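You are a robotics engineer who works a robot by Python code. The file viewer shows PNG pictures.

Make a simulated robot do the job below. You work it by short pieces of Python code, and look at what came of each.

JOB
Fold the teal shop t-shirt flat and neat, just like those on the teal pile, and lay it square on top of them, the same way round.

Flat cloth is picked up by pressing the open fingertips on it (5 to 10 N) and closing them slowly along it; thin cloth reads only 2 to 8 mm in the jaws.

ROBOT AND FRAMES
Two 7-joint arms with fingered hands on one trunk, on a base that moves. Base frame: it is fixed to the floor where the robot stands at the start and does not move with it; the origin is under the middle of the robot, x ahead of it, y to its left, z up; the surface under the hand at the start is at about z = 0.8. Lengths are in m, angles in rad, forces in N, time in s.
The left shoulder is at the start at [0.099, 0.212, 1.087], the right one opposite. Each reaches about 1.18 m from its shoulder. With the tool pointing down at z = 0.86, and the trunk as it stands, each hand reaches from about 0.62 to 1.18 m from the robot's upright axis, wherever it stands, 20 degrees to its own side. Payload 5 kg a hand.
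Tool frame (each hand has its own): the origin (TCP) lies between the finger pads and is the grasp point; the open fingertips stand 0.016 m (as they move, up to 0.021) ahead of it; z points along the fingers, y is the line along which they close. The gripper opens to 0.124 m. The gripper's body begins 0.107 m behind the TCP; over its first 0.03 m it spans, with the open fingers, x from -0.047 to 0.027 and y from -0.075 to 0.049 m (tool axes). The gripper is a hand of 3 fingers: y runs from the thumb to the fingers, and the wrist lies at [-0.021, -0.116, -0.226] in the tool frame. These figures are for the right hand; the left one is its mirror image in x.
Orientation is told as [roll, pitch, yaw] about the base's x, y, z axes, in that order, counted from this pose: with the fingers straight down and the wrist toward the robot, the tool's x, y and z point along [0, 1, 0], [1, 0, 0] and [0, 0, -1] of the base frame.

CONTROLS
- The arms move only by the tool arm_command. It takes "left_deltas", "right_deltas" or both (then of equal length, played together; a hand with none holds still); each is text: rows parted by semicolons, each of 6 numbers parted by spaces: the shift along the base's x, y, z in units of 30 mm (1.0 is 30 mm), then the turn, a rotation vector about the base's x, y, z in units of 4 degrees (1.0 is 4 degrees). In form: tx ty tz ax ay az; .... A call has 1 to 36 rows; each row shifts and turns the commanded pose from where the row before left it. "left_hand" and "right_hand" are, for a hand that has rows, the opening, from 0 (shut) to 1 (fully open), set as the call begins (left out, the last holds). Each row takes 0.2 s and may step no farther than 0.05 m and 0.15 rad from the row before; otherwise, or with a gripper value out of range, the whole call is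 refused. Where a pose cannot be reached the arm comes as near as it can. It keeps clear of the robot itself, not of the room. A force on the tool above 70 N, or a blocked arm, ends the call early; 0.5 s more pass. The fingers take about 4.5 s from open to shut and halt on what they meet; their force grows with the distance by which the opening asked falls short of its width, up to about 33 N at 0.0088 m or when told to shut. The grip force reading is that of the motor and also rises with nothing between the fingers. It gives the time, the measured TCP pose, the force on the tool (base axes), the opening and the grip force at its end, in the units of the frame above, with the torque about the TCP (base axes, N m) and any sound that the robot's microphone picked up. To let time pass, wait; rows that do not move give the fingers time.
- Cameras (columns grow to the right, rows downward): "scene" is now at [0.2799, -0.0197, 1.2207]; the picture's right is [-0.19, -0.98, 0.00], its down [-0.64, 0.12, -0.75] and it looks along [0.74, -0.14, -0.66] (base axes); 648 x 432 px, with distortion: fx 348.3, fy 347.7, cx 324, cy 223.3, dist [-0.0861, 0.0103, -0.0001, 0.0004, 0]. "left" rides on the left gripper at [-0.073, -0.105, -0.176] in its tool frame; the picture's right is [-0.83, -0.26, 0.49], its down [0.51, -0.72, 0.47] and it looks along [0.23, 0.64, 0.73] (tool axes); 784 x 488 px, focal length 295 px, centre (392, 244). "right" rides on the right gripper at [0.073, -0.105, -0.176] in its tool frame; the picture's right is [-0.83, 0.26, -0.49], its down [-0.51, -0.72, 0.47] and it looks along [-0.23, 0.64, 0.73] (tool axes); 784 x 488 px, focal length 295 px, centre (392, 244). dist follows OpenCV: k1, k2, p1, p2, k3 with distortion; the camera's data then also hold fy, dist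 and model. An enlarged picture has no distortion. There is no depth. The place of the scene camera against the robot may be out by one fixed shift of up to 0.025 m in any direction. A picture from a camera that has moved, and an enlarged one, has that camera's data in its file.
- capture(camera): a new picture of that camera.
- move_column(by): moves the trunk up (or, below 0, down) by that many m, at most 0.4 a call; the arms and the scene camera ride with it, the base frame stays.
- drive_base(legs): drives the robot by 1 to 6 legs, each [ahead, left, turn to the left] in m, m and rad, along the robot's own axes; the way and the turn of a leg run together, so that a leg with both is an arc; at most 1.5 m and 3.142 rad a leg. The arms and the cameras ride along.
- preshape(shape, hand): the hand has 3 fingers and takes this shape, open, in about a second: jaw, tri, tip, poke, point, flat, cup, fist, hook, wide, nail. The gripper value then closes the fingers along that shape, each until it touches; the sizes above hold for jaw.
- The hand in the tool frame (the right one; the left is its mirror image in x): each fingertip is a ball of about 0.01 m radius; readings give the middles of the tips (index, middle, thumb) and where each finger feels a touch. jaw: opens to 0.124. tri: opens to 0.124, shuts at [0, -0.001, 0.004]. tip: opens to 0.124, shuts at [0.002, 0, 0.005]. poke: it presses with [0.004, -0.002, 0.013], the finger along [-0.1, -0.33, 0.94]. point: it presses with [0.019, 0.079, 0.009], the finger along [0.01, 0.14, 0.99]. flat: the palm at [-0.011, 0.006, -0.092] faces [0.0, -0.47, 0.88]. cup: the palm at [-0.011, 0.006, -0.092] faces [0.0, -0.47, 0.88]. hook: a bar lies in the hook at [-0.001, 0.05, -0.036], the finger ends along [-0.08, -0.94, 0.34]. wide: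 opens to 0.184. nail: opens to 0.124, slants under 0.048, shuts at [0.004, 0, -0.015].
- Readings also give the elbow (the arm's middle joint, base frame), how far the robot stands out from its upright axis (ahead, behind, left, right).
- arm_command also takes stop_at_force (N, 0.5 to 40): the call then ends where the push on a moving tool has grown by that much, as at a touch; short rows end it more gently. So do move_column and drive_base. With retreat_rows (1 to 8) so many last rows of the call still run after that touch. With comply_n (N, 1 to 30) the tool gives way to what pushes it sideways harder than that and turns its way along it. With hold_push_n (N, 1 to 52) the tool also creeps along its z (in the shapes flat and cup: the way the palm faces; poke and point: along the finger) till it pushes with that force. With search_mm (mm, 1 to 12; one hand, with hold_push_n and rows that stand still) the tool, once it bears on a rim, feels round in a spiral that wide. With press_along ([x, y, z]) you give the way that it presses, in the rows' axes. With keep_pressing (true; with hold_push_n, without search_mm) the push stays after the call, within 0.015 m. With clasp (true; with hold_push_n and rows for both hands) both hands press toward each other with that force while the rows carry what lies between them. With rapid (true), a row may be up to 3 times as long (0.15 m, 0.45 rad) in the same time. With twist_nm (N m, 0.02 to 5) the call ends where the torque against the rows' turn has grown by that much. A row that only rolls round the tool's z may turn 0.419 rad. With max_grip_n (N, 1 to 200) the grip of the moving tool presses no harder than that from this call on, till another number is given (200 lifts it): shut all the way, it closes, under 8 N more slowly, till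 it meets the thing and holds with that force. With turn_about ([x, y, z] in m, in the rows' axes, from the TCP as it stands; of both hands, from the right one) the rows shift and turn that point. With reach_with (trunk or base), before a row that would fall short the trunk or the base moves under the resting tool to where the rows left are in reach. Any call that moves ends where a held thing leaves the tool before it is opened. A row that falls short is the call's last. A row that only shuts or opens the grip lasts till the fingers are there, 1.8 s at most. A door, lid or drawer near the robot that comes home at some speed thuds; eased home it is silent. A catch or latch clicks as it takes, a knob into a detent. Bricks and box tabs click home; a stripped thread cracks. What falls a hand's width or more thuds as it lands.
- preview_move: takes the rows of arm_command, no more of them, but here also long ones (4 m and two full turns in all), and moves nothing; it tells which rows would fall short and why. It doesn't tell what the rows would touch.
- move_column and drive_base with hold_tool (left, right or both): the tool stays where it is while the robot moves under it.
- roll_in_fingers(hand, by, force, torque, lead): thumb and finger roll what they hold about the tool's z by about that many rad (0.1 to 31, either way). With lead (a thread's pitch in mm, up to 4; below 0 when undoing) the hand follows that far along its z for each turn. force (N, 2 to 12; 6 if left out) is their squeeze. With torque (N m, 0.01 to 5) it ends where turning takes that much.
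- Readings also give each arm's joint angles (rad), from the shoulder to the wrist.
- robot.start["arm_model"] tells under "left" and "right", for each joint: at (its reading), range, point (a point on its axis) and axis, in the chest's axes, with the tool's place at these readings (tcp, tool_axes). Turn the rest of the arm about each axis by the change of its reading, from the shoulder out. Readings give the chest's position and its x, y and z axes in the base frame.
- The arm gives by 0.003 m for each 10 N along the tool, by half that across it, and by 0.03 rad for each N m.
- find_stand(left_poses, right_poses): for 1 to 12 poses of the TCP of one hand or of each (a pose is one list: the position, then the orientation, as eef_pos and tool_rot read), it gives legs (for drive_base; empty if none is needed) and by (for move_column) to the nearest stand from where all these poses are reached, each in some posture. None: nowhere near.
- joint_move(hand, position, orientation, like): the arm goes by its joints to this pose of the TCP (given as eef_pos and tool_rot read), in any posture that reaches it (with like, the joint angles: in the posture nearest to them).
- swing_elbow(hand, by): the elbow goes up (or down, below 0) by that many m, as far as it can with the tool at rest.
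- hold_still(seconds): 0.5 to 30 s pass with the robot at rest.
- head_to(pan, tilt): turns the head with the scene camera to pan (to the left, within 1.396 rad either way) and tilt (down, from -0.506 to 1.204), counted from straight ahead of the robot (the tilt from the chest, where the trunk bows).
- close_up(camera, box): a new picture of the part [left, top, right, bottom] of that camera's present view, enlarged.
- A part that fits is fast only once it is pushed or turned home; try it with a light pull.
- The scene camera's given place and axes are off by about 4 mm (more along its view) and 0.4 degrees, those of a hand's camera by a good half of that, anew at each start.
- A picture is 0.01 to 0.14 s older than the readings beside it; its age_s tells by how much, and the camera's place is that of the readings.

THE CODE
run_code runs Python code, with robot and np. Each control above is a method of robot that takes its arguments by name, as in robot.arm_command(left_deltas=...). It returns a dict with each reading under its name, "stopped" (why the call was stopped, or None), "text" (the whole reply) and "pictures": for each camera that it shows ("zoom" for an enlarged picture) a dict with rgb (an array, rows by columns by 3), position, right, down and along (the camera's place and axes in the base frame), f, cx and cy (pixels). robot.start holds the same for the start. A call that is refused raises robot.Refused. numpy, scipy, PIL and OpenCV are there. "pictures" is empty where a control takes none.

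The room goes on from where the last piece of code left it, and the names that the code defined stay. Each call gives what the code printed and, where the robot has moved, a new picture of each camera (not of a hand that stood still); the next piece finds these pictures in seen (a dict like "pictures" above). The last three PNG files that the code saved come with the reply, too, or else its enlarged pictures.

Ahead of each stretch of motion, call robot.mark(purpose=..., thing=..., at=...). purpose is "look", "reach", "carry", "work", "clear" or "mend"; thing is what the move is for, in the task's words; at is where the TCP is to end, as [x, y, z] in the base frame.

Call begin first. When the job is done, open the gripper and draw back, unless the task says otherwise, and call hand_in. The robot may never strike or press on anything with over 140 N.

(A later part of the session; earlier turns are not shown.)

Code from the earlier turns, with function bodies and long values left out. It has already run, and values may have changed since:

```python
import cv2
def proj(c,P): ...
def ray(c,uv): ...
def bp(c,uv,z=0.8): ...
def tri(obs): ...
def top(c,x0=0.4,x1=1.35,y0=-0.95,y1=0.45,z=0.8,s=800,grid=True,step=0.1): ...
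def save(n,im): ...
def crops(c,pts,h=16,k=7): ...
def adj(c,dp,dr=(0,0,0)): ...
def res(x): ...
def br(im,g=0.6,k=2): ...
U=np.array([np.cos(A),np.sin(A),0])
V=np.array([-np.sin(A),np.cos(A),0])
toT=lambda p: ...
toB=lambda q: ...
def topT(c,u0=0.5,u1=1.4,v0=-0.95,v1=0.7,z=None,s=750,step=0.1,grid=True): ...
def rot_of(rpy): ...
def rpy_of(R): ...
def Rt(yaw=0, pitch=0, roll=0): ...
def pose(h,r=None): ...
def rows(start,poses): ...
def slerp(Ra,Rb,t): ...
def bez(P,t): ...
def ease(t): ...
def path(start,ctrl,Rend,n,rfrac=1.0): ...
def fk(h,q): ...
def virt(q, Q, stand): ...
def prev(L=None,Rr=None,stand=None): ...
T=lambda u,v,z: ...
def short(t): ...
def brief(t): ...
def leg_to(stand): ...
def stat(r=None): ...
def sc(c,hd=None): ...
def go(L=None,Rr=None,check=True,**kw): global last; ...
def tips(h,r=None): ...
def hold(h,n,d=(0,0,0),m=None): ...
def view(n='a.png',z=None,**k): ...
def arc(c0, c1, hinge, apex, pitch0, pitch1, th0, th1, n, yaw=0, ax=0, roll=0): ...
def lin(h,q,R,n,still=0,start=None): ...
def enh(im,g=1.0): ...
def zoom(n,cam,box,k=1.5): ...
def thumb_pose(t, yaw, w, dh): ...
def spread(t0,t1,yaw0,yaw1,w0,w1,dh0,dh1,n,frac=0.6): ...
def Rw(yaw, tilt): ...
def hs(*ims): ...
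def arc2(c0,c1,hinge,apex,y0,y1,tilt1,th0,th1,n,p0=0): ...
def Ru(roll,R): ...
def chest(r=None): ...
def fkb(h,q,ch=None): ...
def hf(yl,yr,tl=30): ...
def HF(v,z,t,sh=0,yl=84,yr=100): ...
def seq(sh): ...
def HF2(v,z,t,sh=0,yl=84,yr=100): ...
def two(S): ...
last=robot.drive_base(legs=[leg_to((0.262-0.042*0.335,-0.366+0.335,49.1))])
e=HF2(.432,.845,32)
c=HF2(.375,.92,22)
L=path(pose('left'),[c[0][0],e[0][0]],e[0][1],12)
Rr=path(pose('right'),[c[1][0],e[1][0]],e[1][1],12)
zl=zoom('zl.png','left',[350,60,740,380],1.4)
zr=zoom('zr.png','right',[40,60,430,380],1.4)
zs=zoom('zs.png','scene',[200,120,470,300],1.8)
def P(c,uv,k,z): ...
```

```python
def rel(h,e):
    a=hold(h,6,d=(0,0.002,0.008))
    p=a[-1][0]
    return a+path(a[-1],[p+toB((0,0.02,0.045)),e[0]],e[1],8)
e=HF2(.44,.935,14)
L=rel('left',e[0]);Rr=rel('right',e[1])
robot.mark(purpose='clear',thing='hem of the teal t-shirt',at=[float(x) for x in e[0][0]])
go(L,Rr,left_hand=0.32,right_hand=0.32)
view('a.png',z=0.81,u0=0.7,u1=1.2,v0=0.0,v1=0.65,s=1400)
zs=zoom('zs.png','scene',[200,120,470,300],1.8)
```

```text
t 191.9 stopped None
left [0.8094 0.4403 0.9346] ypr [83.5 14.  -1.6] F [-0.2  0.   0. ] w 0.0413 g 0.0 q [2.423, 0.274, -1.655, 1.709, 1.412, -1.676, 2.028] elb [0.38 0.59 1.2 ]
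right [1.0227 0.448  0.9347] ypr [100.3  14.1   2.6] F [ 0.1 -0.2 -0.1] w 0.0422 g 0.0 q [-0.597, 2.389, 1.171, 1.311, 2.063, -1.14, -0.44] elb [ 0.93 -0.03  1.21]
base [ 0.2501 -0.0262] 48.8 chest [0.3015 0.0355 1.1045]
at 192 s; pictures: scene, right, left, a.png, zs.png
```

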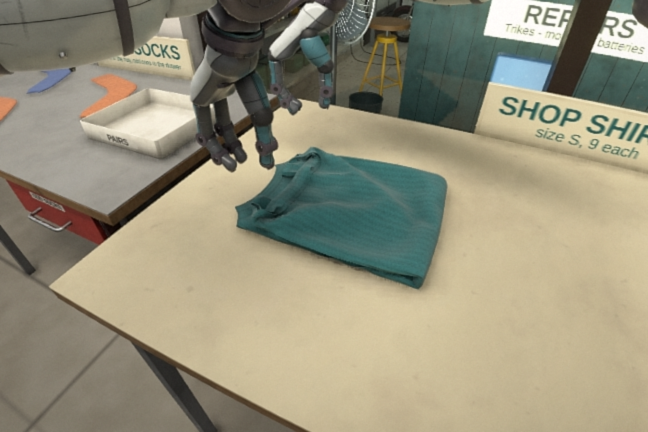

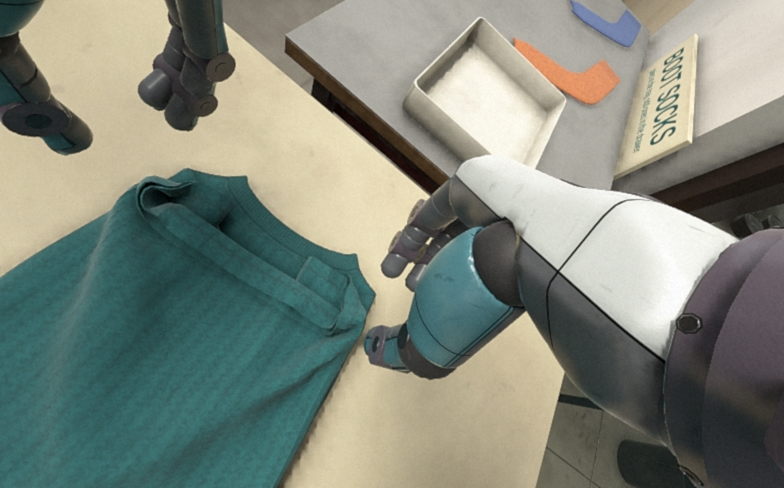

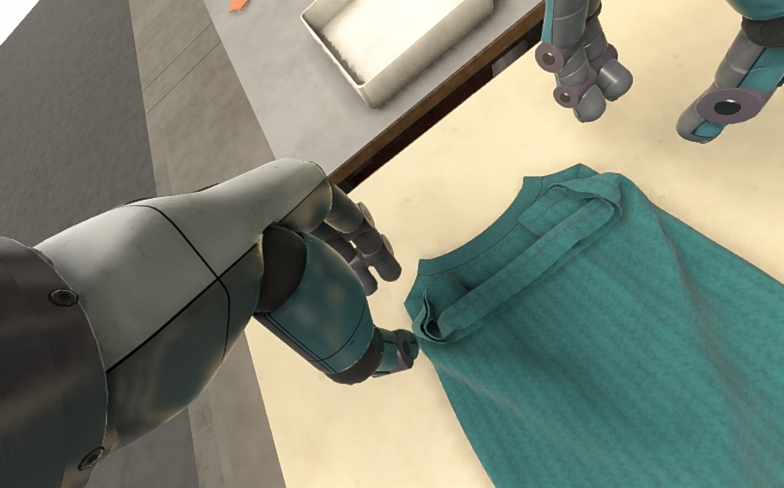

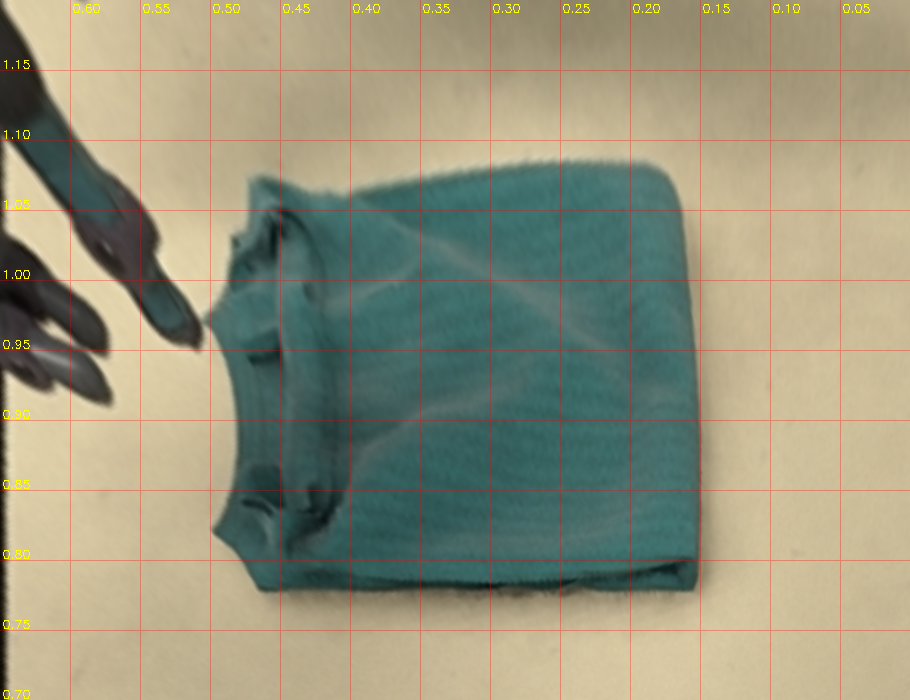

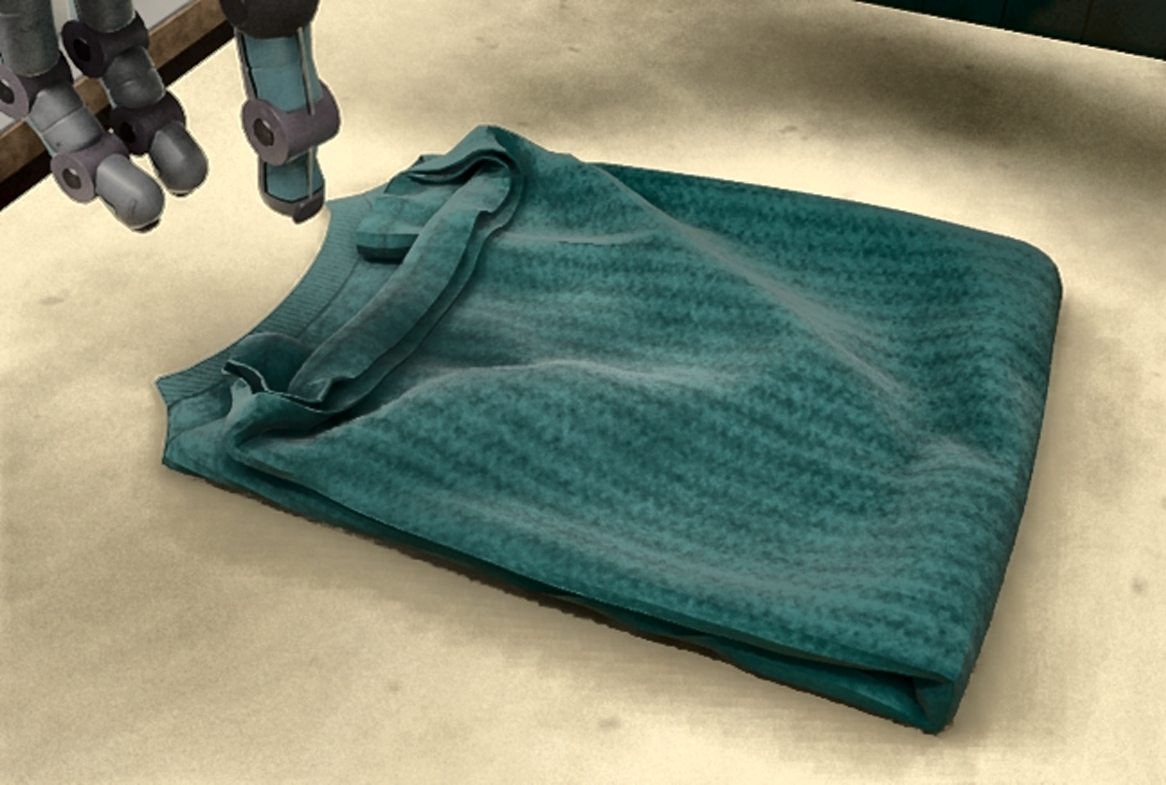

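```python
zl=zoom('zl.png','left',[395,150,655,360],1.7)
zr=zoom('zr.png','right',[120,150,390,360],1.7)
zs=zoom('zs.png','scene',[230,135,340,240],2.2)
print(zl['rgb'].shape,zr['rgb'].shape,zs['rgb'].shape)
```

```text
(488, 784, 3) (488, 784, 3) (436, 648, 3)
at 192 s; pictures: zl.png, zr.png, zs.png
```

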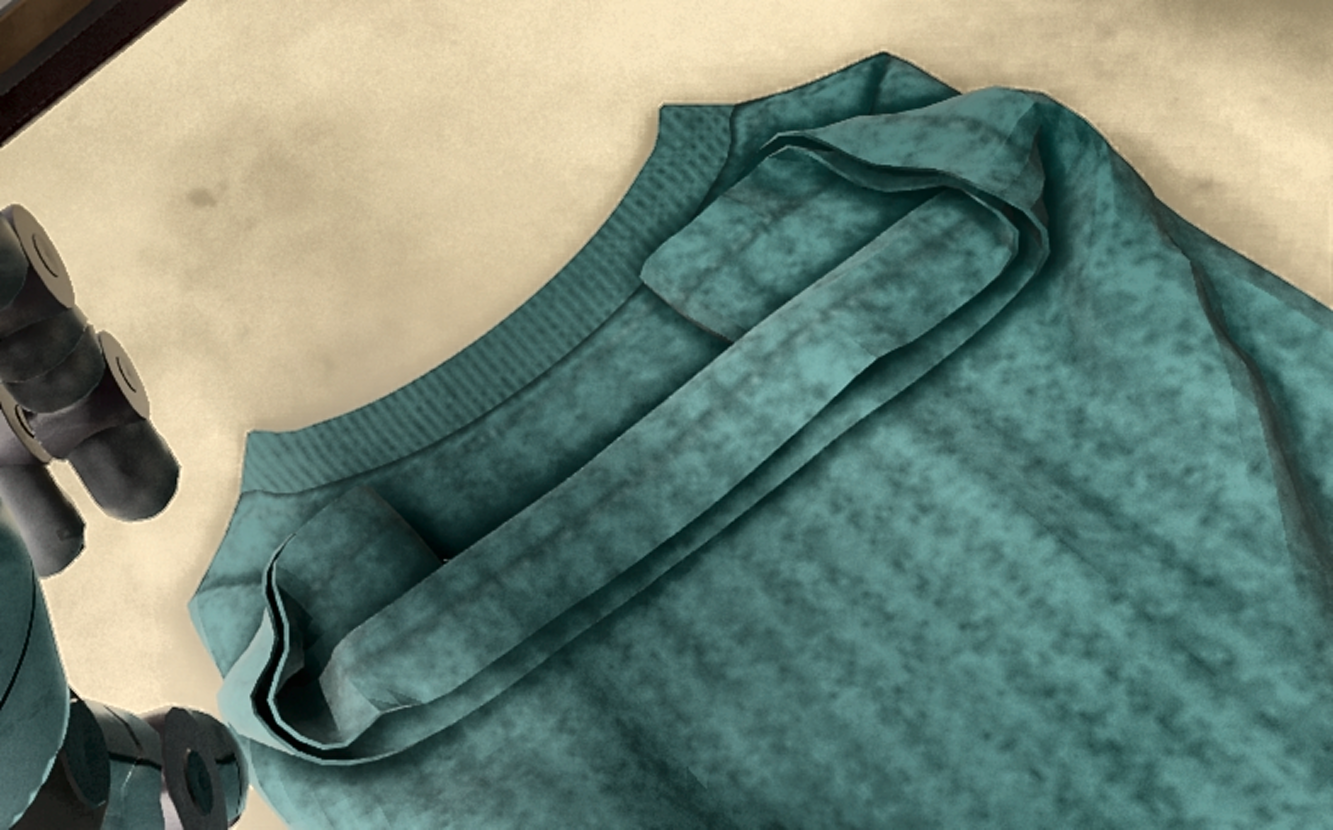

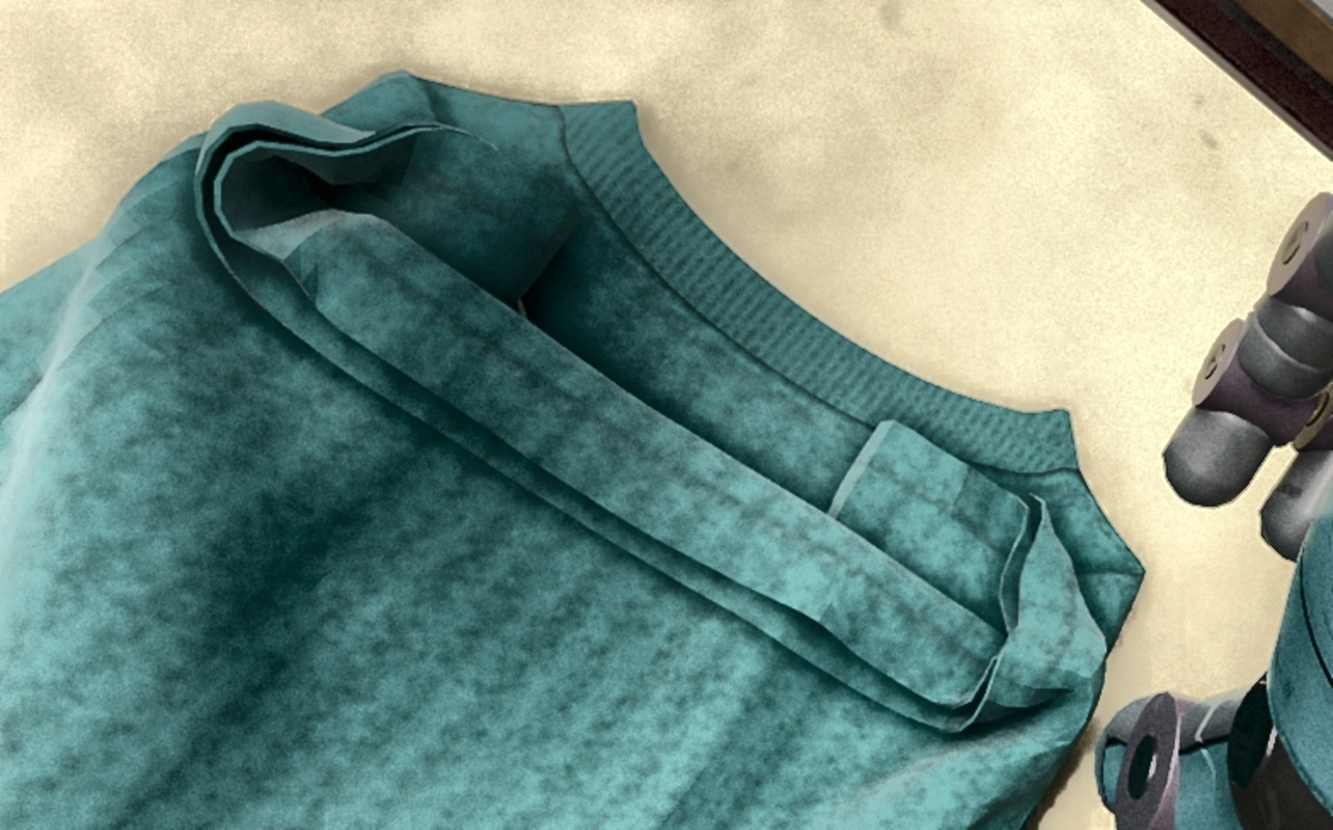

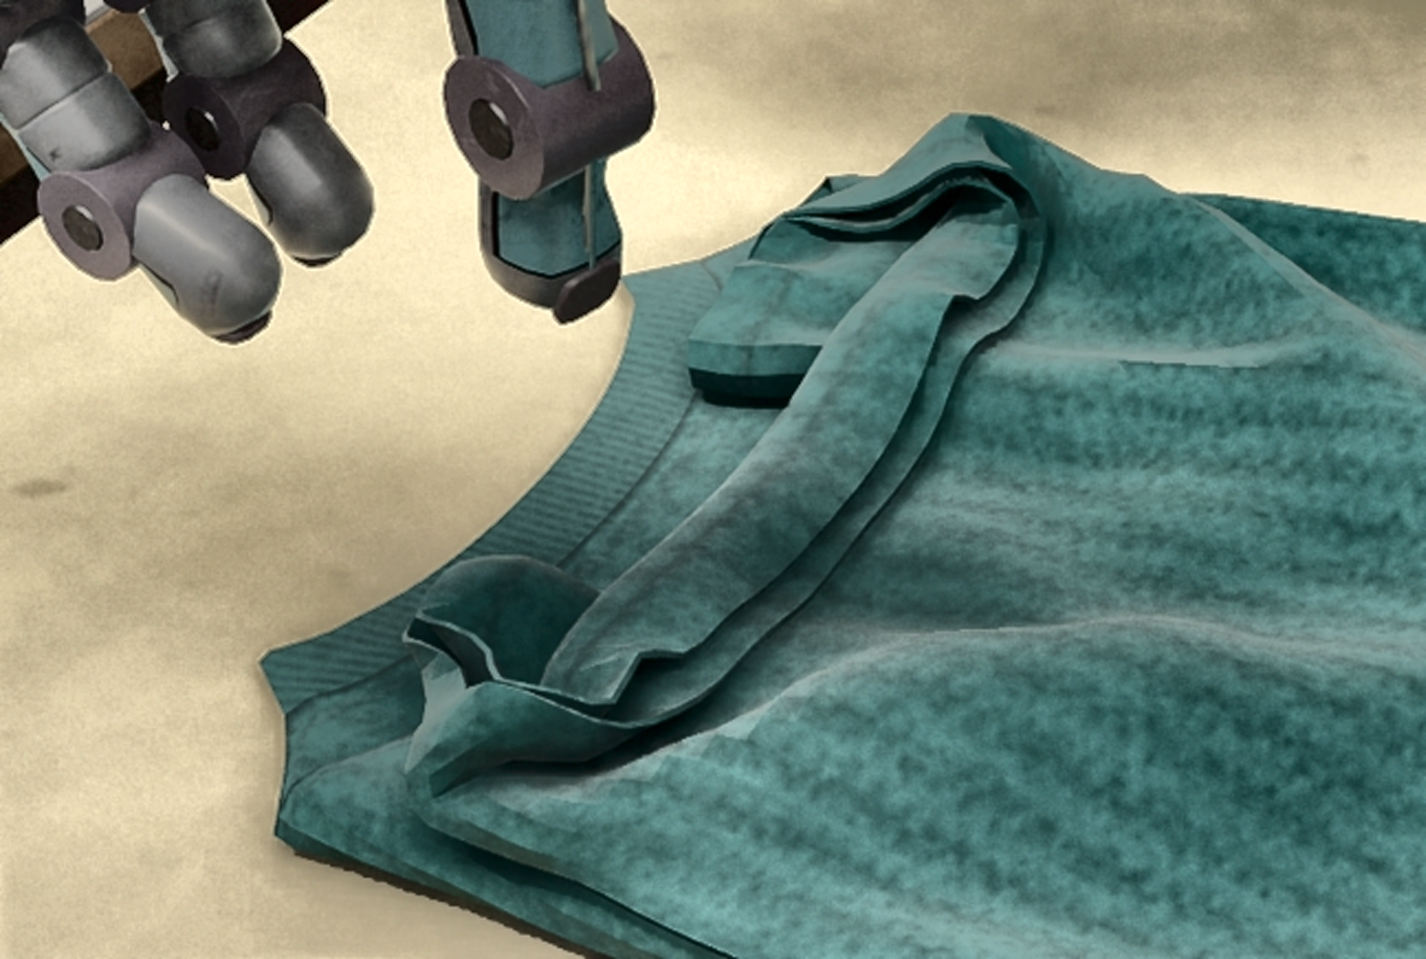

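```python
def t3(l=None,r=None,s=None,k=(1.7,1.7,2.2)):
    o=[(c,np.array(p)/kk) for c,p,kk in zip((zl,zr,zs),(l,r,s),k) if p is not None]
    p,e=tri(o);return toT(p),np.round(e,4)
print('far kink',*t3((878,358),(827,622),(955,296)))
print('near kink',*t3((378,713),(287,263),(640,655)))
print('far flap tip',*t3((641,275),(880,422),(690,342)))
print('far flap/crease',*t3((745,340),(832,515),None))
print('far rim bend',*t3((1018,240),(960,705),(1018,205)))
print('far rim outer',*t3((1047,248),(958,731),(1045,215)))
print('far rim start',*t3((778,136),(1037,495),(787,215)))
print('near rim',*t3((272,700),(230,153),(497,683)))
print('near rim low',*t3((325,748),(222,228),(612,703)))
print('near rim start',*t3((272,562),(440,126),(415,618)))
print('far shoulder',*t3((884,53),(1144,572),(830,178)))
print('near shoulder',*t3((189,603),(402,70),(276,835)))
print('far neck',*t3((662,104),(1069,410),None))
# free edge and crease as curves: intersect rays of zs with the surface swept in zr/zl
def curve(ca,pa,ka,cb,pb,kb):
    pb=np.array(pb,float)/kb
    tb=np.linspace(0,len(pb)-1,300);B=np.c_[np.interp(tb,range(len(pb)),pb[:,0]),np.interp(tb,range(len(pb)),pb[:,1])]
    for p in pa:
        best=min(((tri([(ca,np.array(p)/ka),(cb,b)])) for b in B),key=lambda x:x[1][0])
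        print('  ',p,toT(best[0]),round(best[1][0],4))
print('outer free edge')
curve(zs,[(690,702),(760,638),(850,545),(930,440),(965,370),(1020,310)],2.2,zr,[(200,200),(235,285),(320,355),(450,440),(600,535),(750,622),(880,700),(958,731)],1.7)
print('crease')
curve(zs,[(590,605),(700,505),(780,420),(840,320),(900,255)],2.2,zr,[(380,217),(520,315),(680,420),(832,515),(1000,635)],1.7)
```

```text
far kink [0.9682 0.4213 0.8288] [0.0037 0.0005 0.0032]
near kink [0.8247 0.4139 0.8363] [0.0039 0.0013 0.0027]
far flap tip [0.9444 0.4741 0.8164] [0.0039 0.0018 0.0022]
far flap/crease [0.9515 0.4473 0.812 ] [0.0015 0.0015]
far rim bend [1.0073 0.425  0.8295] [0.0044 0.0012 0.0033]
far rim outer [1.0115 0.4204 0.8259] [0.0046 0.0014 0.0035]
far rim start [0.9917 0.4803 0.8224] [0.0054 0.0012 0.0066]
near rim [0.8023 0.4277 0.8419] [0.005  0.0041 0.001 ]
near rim low [0.8099 0.4122 0.8367] [0.0057 0.002  0.0038]
near rim start [0.8202 0.4607 0.8331] [0.0038 0.0015 0.0024]
far shoulder [1.0309 0.4882 0.8084] [0.0048 0.0007 0.0041]
near shoulder [0.7862 0.4749 0.8001] [0.0035 0.0011 0.0026]
far neck [0.9853 0.5223 0.7927] [0.0025 0.0025]
outer free edge
   (690, 702) [0.8282 0.4032 0.8259] 0.0
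   (760, 638) [0.8549 0.4035 0.8218] 0.0001
   (850, 545) [0.8976 0.4068 0.8141] 0.0
   (930, 440) [0.9427 0.4114 0.81  ] 0.0001
   (965, 370) [0.9619 0.4125 0.8162] 0.0001
   (1020, 310) [1.0036 0.4192 0.8054] 0.0
crease
   (590, 605) [0.8453 0.4354 0.826 ] 0.0
   (700, 505) [0.8945 0.4402 0.8158] 0.0
   (780, 420) [0.9364 0.4449 0.8093] 0.0
   (840, 320) [0.9647 0.4448 0.8184] 0.0
   (900, 255) [0.9954 0.4457 0.8177] 0.0
at 192 s; pictures: none, as the robot has not moved
```

```python
print(tips('left'),tips('right'))
print(last['left_fingertips'],last['right_fingertips'])
```

```text
[[0.8204 0.4667 0.9226]
 [0.7972 0.4702 0.922 ]
 [0.8058 0.4093 0.9396]] [[1.0088 0.4739 0.9228]
 [1.0328 0.4777 0.9225]
 [1.0282 0.4179 0.9399]]
[[-0.0078, 0.0295, 0.0052], [0.0156, 0.0305, 0.005], [0.0002, -0.0315, 0.0027]] [[0.0088, 0.03, 0.0051], [-0.0155, 0.0296, 0.0044], [-0.0001, -0.0309, 0.0024]]
at 192 s; pictures: none, as the robot has not moved
```

```python
from scipy import ndimage as ndi
def sweep(cams,u0,u1,v0,v1,zs_,s=1500,win=13):
    us=np.arange(u1,u0,-1/s);vs=np.arange(v1,v0,-1/s)
    Ug,Vg=np.meshgrid(us,vs,indexing='ij')
    gs=[]
    for c in cams:
        g=c['rgb'].astype(np.float32).mean(2);g=np.log(g+8);gs.append(g)
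    sc_=[]
    for z in zs_:
        Pw=Ug[...,None]*U+Vg[...,None]*V+np.array([0,0,z])
        W=[]
        for c,g in zip(cams,gs):
            q=proj(c,Pw).astype(np.float32);w=cv2.remap(g,q[...,0],q[...,1],cv2.INTER_LINEAR)
            w=ndi.gaussian_filter(w,1.5)-ndi.gaussian_filter(w,8);W.append(w)
        a,b=W[:2];f=lambda x:ndi.gaussian_filter(x,win/1.5)
        sc_.append(f(a*b)/np.sqrt(f(a*a)*f(b*b)+1e-12))
    S=np.array(sc_);return us,vs,np.array(zs_)[S.argmax(0)],S.max(0)
zl2=robot.close_up(camera='left',box=[395,160,720,440])['pictures']['zoom'];zr2=robot.close_up(camera='right',box=[20,160,390,440])['pictures']['zoom']
us,vs,Z,S=sweep([zl2,zr2],.78,1.06,.33,.52,np.arange(.79,.85,.001))
vv=np.arange(.50,.335,-.01)
print('     '+' '.join('%4d'%(v*1000+.5) for v in vv))
for u in np.arange(1.05,.785,-.01):
    i=np.argmin(abs(us-u));print('%.2f '%u+' '.join(('%4d'%(Z[i,np.argmin(abs(vs-v))]*1000+.5-800) if S[i,np.argmin(abs(vs-v))]>.45 else '   .') for v in vv))
```

```text
500  490  480  470  460  450  440  430  420  410  400  390  380  370  360  350  340
1.05    .    .    .    .    .    .    .    3    0    2    5    7    8    8    8   49    .
1.04    .    .    .    .    .    .    .    5    1    4    8    8    9   10   10    .    .
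1.03    .    .    .    .    .   26   15   11    6   10    .    .    .   14    .    .    .
1.02    .    .    .    .    .   24    .   11    9   16   22   23   24   21   17   15   16
1.01    .    .    .    .   31   34    .    .    .    .   26   26   26   23   20   18   18
1.00    .   23   28   25   31   36   38    .    .    .    .    .   30   27   24   23   22
0.99   14   23   28    .    .    .    .    .    .    .   12   15   20   22   28   28   29
0.98    .    .    .    .    .    .    .    .    .    .   14   17   19   20   25   30   -9
0.97    .    .    .    .    .    .    .    .    .    .    .   19   20   21   23   27   31
0.96    .    .    .    .    .    .    .    .    .    .   19   19   21   21   22   24   27
0.95    .    .    .    8    .    .    .    .    .    .    .   17   17   16   17   21   21
0.94    .    .    .    8   10    .    .    .    .    .    .   12   13   14   49   18   19
0.93    .    .    .    .    .    .    .    .    .    .    .   10   11   49   49   15   18
0.92   47    .    .    .    .    .    .    .    .    .    .   12   11   13   14   14   16
0.91   44    .    .    .    .    .    .    .    .    .    .   13   13   13   13   49   49
0.90   40   49    .    .    .    .    .    .    .    .    .   14   15   15   15   49   17
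0.89   39   49    .    .    .    .    .    .    .    .    .   12   16   17   18   21   22
0.88   41   49   49   49    .    .    .    .    .    .    .   12   15   19   20   23   25
0.87   39   46   49   49   11    .    .    .    .    .    .   15   19   22   25   28   30
0.86   31   36   40   46   12   13    .    .    .    .    .   19   22   25   30   31   32
0.85   22   27   31    .   12   11    .    .    .    .    .   23   26   27   31   33   33
0.84   12   16    .    .    .    .    .    .    .    .    .    .   28   33   34   32   32
0.83    .    .    .    .    .    .    .    .    .    .    .    .   31   33   33   30   30
0.82    .    .    .    .    .   27    8    9    .    .    .    .   33   31   31   29   22
0.81    .    .    .    .    .    .    1    7    .    .    .   31   32   29   26    .   17
0.80    .    .    .    .    .    .    .    .   43    .    .    .   27   26   22    .   12
0.79    .    .    .    .    2    .    .    .    .   23   17   14   16   17   19   12   11
at 192 s; pictures: 419_zoom.png, 420_zoom.png
```

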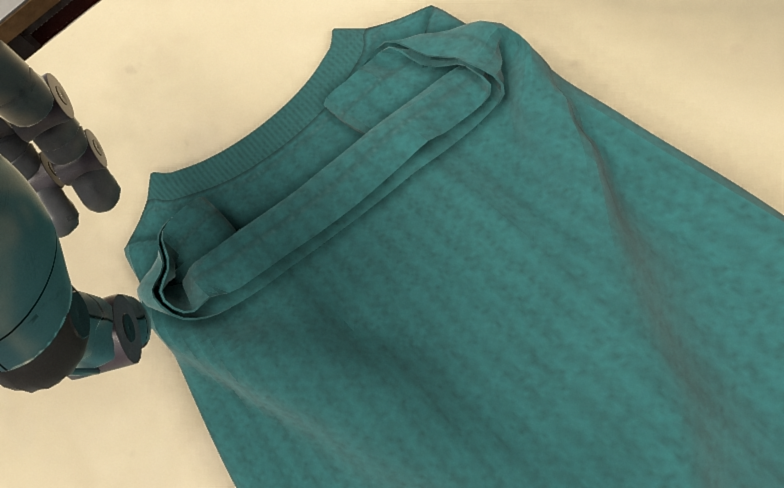

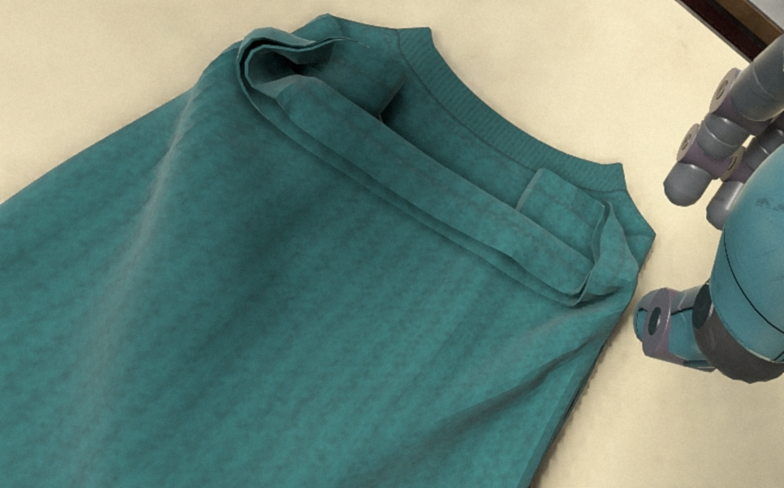

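```python
RL=Ru(2.5,Rt(90))
pl=T(.918,.395,.824);pr=T(1.04,.18,.915)
L=path(pose('left'),[T(.84,.42,.945),T(.918,.395,.92),pl],RL,13,0.85)
Rr=path(pose('right'),[T(1.08,.40,.96),T(1.07,.22,.95),pr],Rt(100),13)
print(brief(prev(L+[(T(.918,.395,.812),RL),(T(.918,.437,.812),RL),(T(.918,.437,.88),RL)],Rr+[Rr[-1]]*3)))
for (a,_),(b,_) in zip(L,Rr):print(toT(a),toT(b))
```

```text
OK
[0.814  0.4374 0.9358] [1.0303 0.4404 0.938 ]
[0.8209 0.4336 0.9367] [1.0391 0.428  0.9417]
[0.8302 0.4289 0.9365] [1.0477 0.41   0.9451]
[0.8416 0.4236 0.9347] [1.0551 0.3866 0.9476]
[0.8546 0.4181 0.9306] [1.0605 0.3584 0.9488]
[0.8684 0.4126 0.9237] [1.0635 0.3271 0.9483]
[0.8818 0.4076 0.9139] [1.0641 0.2949 0.9462]
[0.8938 0.4032 0.9013] [1.0623 0.2641 0.9425]
[0.9037 0.3998 0.8863] [1.0588 0.2367 0.9375]
[0.9109 0.3973 0.8698] [1.0542 0.2144 0.9316]
[0.9154 0.3958 0.8529] [1.049  0.1977 0.9255]
[0.9175 0.3952 0.837 ] [1.0441 0.1865 0.9198]
[0.918 0.395 0.824] [1.04  0.18  0.915]
at 192 s; pictures: scene
```

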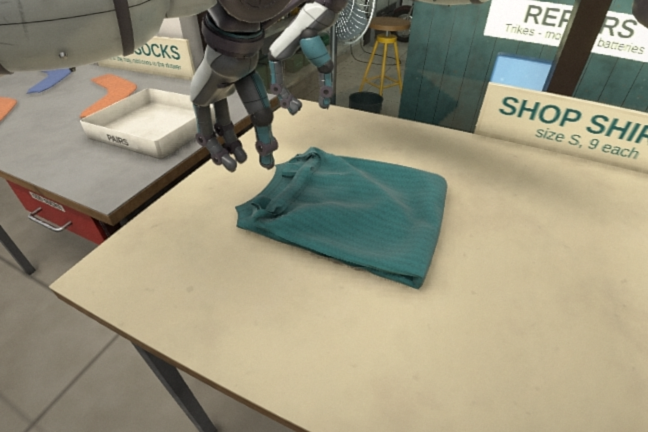

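```python
pr=T(1.045,.165,.915)
Rr=path(pose('right'),[T(1.08,.39,.96),T(1.07,.19,.95),pr],Rt(100),13)
robot.mark(purpose='mend',thing='turned-up hem of the teal t-shirt',at=[float(x) for x in T(.918,.437,.815)])
go(L,Rr,left_hand=0.11,right_hand=0.40)
print(tips('left'))
zl=zoom('zl.png','left',[330,200,590,420],1.4)
zs=zoom('zs.png','scene',[230,135,380,260],1.8)
```

```text
t 195.0 stopped None
left [0.9179 0.394  0.825 ] ypr [90.  -2.4 -0. ] F [-0.3  0.1  0.5] w 0.0142 g 0.1 q [2.227, -0.077, -1.705, 1.403, 1.059, -1.843, 2.154] elb [0.52 0.5  1.1 ]
right [1.0446 0.1648 0.9154] ypr [99.9  0.2 -0.1] F [ 0.  -0.1  0.1] w 0.0494 g 0.1 q [-0.497, 1.689, 1.189, 1.787, 2.005, -1.087, -0.653] elb [ 0.88 -0.34  1.12]
base [ 0.2501 -0.0262] 48.8 chest [0.3017 0.0355 1.1025]
[[0.9269 0.411  0.8197]
 [0.9015 0.4105 0.8208]
 [0.918  0.3771 0.8206]]
at 195 s; pictures: scene, right, left, zl.png, zs.png
```

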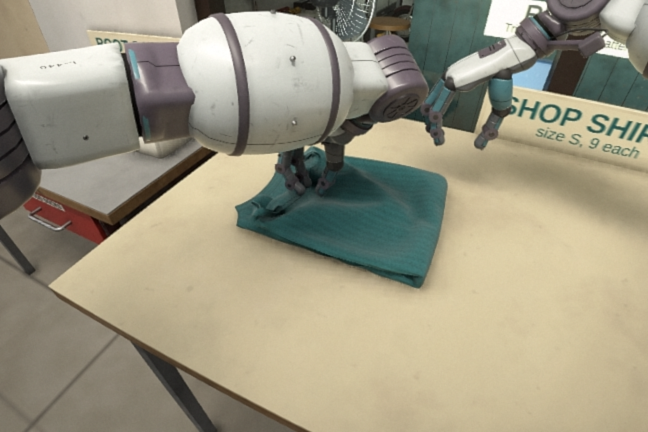

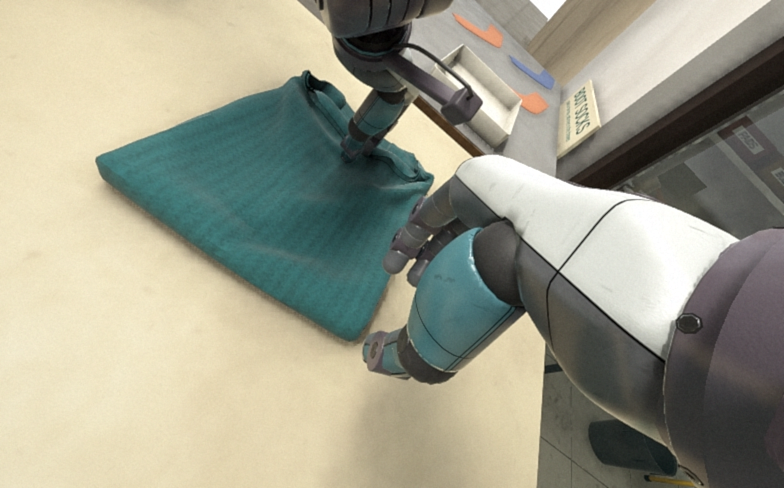

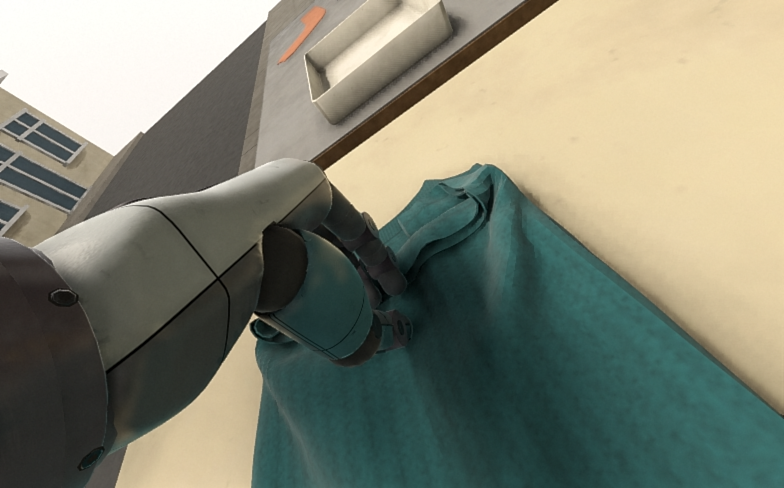

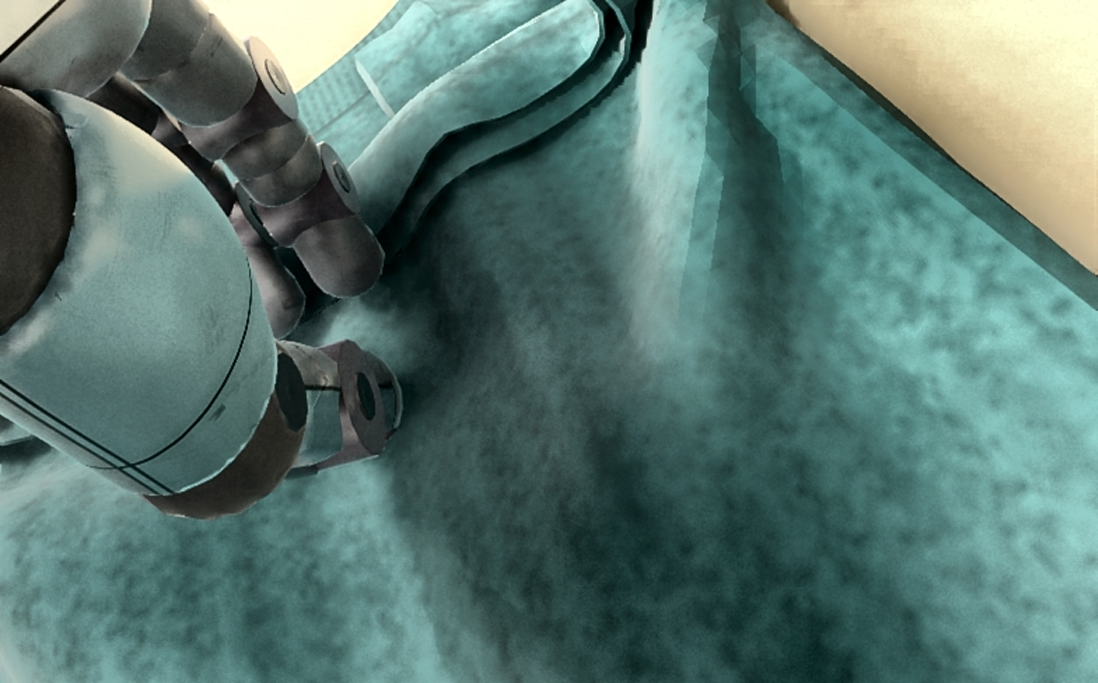

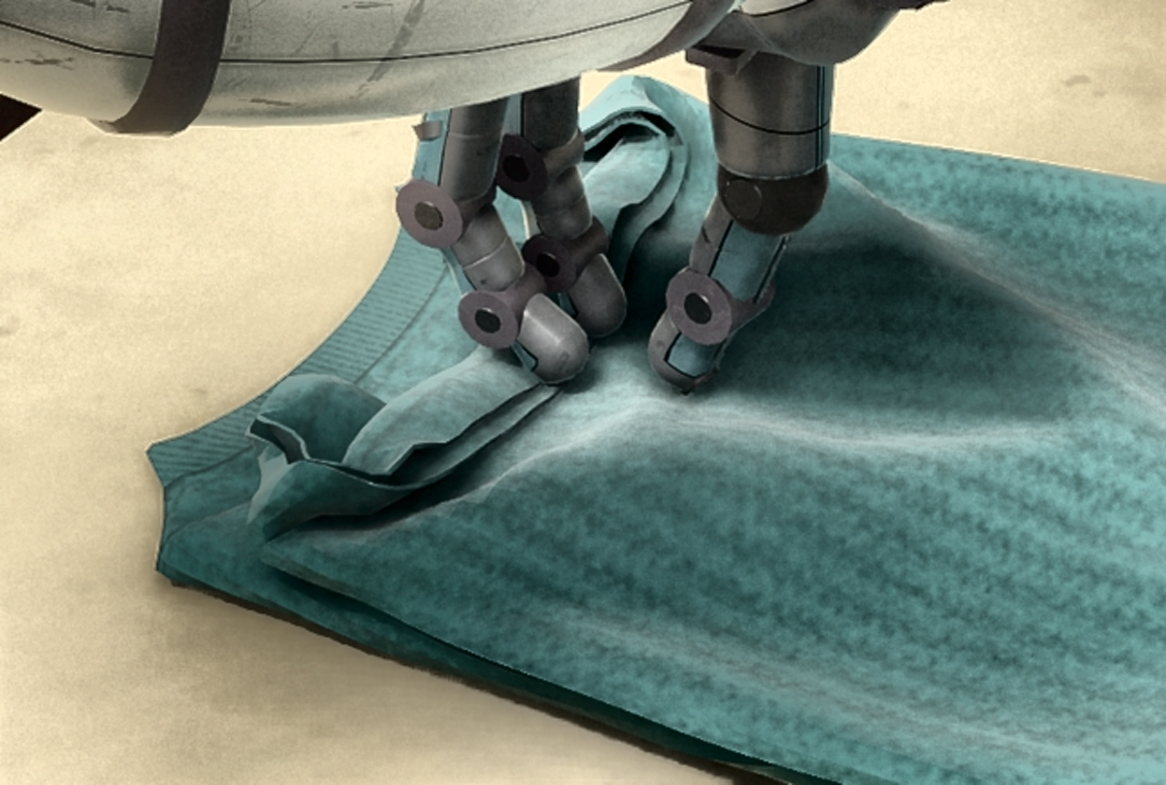

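```python
go(hold('left',3,d=(0,0.001,-0.005),m=2),None,hold_push_n=3.5)
print(tips('left'))
w0=last['left_grip_width'];w1=0.088
n=int(round((w1-w0)/0.0276/0.2))
go(hold('left',n+1,d=(0,(w1-w0)/2,0),m=n),None,hold_push_n=3.5,left_hand=w1/0.124)
print(tips('left'))
zl=zoom('zl.png','left',[330,160,620,420],1.4)
zs=zoom('zs.png','scene',[215,135,380,260],1.8)
```

```text
t 196.2 stopped None
left [0.9186 0.3952 0.8218] ypr [90.  -2.3  0. ] F [-0.  -1.1  4.5] w 0.0132 g 0.0 q [2.222, -0.077, -1.705, 1.4, 1.056, -1.84, 2.15] elb [0.52 0.5  1.1 ]
right [1.0445 0.1648 0.9153] ypr [99.9  0.2 -0. ] F [-0.  -0.2  0. ] w 0.0494 g 0.0 q [-0.497, 1.689, 1.189, 1.785, 2.005, -1.087, -0.653] elb [ 0.88 -0.34  1.12]
base [ 0.2501 -0.0262] 48.8 chest [0.3016 0.0352 1.1025]
[[0.9262 0.4114 0.8177]
 [0.9025 0.4122 0.8177]
 [0.9193 0.3773 0.8167]]
t 199.5 stopped None
left [0.9186 0.4312 0.8213] ypr [90.  -1.9 -0. ] F [-0.3 -2.3  4. ] w 0.0859 g 0.0 q [2.218, -0.035, -1.702, 1.381, 1.037, -1.808, 2.098] elb [0.51 0.51 1.1 ]
right [1.0446 0.1648 0.9153] ypr [99.9  0.2 -0. ] F [ 0.1 -0.3 -0.1] w 0.0494 g 0.1 q [-0.497, 1.689, 1.189, 1.785, 2.005, -1.087, -0.653] elb [ 0.88 -0.34  1.12]
base [ 0.2501 -0.0262] 48.8 chest [0.3017 0.0352 1.1025]
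[[0.9277 0.485  0.8172]
 [0.9041 0.4838 0.8182]
 [0.9189 0.3765 0.8176]]
at 200 s; pictures: scene, left, zl.png, zs.png
```

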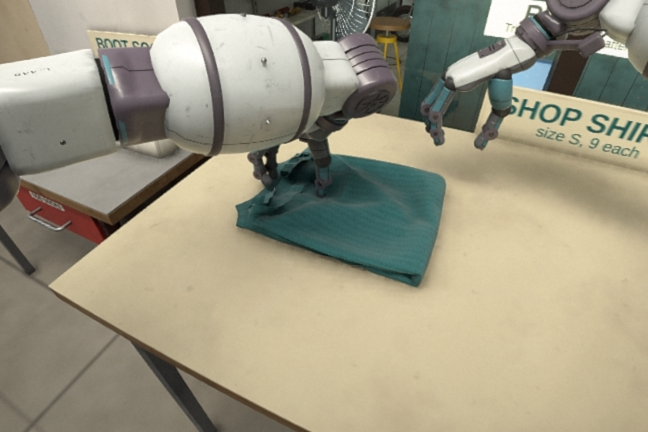

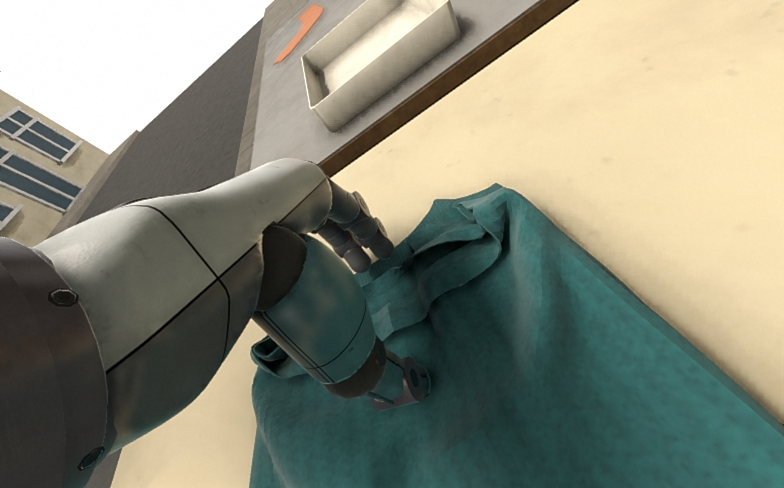

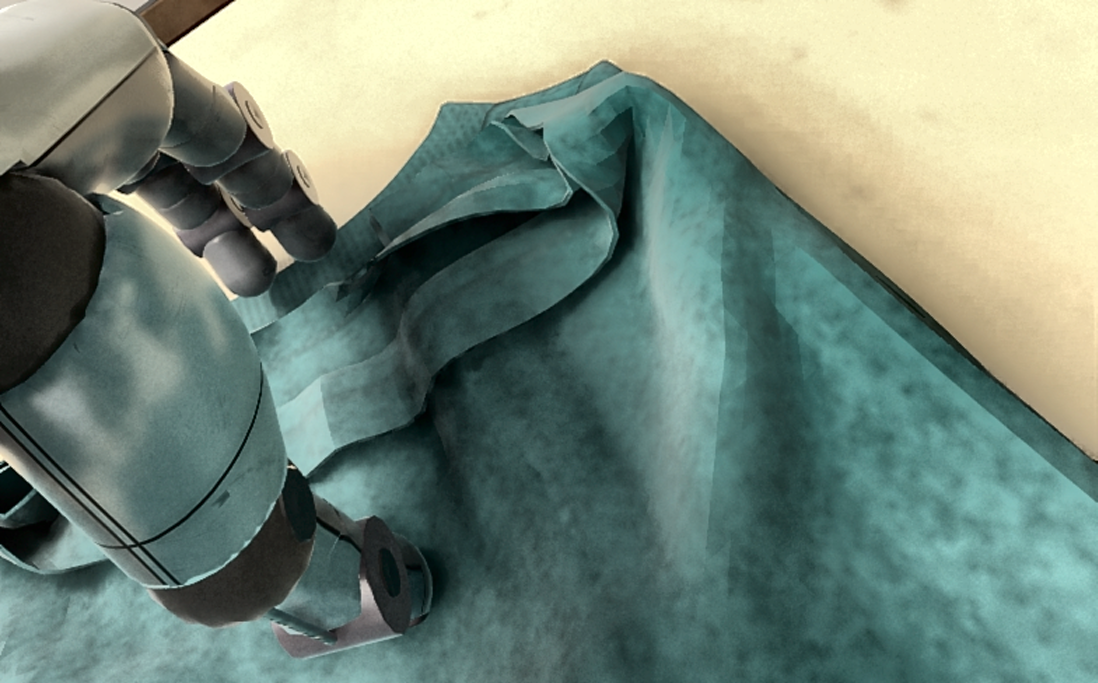

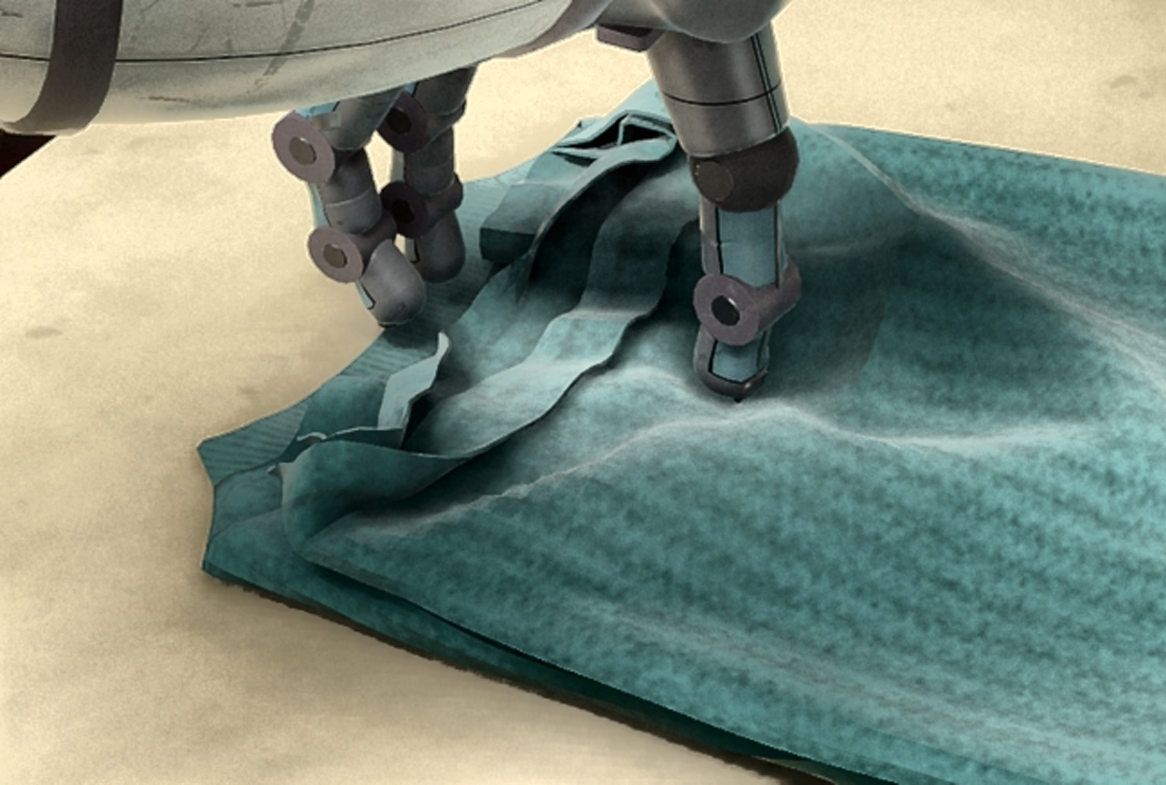

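```python
zr=zoom('zr.png','right',[285,55,445,195],1.6)
k=(1.4,1.6,1.8)
print('kink',*t3((430,378),None,(655,315),k))
print('kink2',*t3((420,420),None,(612,358),k))
print('kink3',*t3((333,452),None,(572,385),k))
for z in(.81,.82):print(z,[P(zs,p,1.8,z)[:2] for p in((460,457),(540,420),(572,385),(612,358),(655,315),(672,245))])
```

```text
kink [0.9441 0.4182 0.8061] [0.007 0.007]
kink2 [0.9318 0.4225 0.7918] [0.0011 0.0011]
kink3 [0.9058 0.4224 0.7991] [0.0013 0.0013]
0.81 [array([0.8492, 0.4263]), array([0.8739, 0.4139]), array([0.8928, 0.4135]), array([0.9098, 0.409 ]), array([0.9353, 0.4073]), array([0.9724, 0.42  ])]
0.82 [array([0.839 , 0.4192]), array([0.8631, 0.4072]), array([0.8815, 0.4068]), array([0.898 , 0.4024]), array([0.9229, 0.4007]), array([0.959 , 0.4131])]
at 200 s; pictures: zr.png
```

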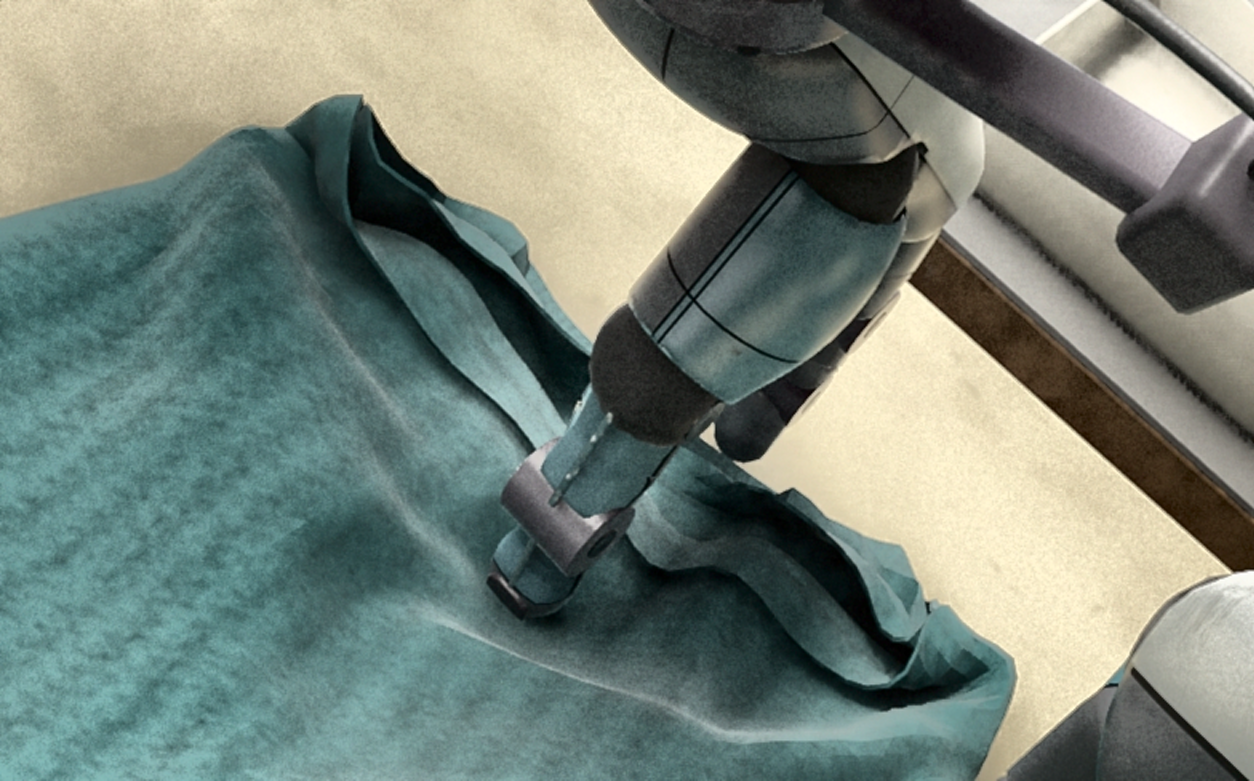

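```python
RL=Ru(1.0,Rt(90))
L=path(pose('left'),[T(.918,.435,.875),T(.916,.384,.885),T(.916,.384,.822)],RL,10)
go(L,None,left_hand=0.045/0.124)
print(tips('left'))
zs=zoom('zs.png','scene',[215,135,380,260],1.8)
zl=zoom('zl.png','left',[330,160,620,420],1.4)
```

```text
t 202.2 stopped None
left [0.9154 0.3848 0.822 ] ypr [89.9 -1.7  0.2] F [0.1 0.  3.3] w 0.0437 g 0.1 q [2.215, -0.079, -1.691, 1.412, 1.058, -1.855, 2.157] elb [0.52 0.5  1.09]
right [1.0445 0.1647 0.9155] ypr [99.9  0.2 -0. ] F [ 0.1 -0.5  0.1] w 0.0494 g 0.1 q [-0.496, 1.689, 1.189, 1.785, 2.005, -1.089, -0.653] elb [ 0.88 -0.34  1.12]
base [ 0.2501 -0.0262] 48.8 chest [0.3016 0.0352 1.1022]
[[0.9242 0.416  0.8179]
 [0.9006 0.4171 0.8174]
 [0.9153 0.352  0.8176]]
at 202 s; pictures: scene, left, zs.png, zl.png
```

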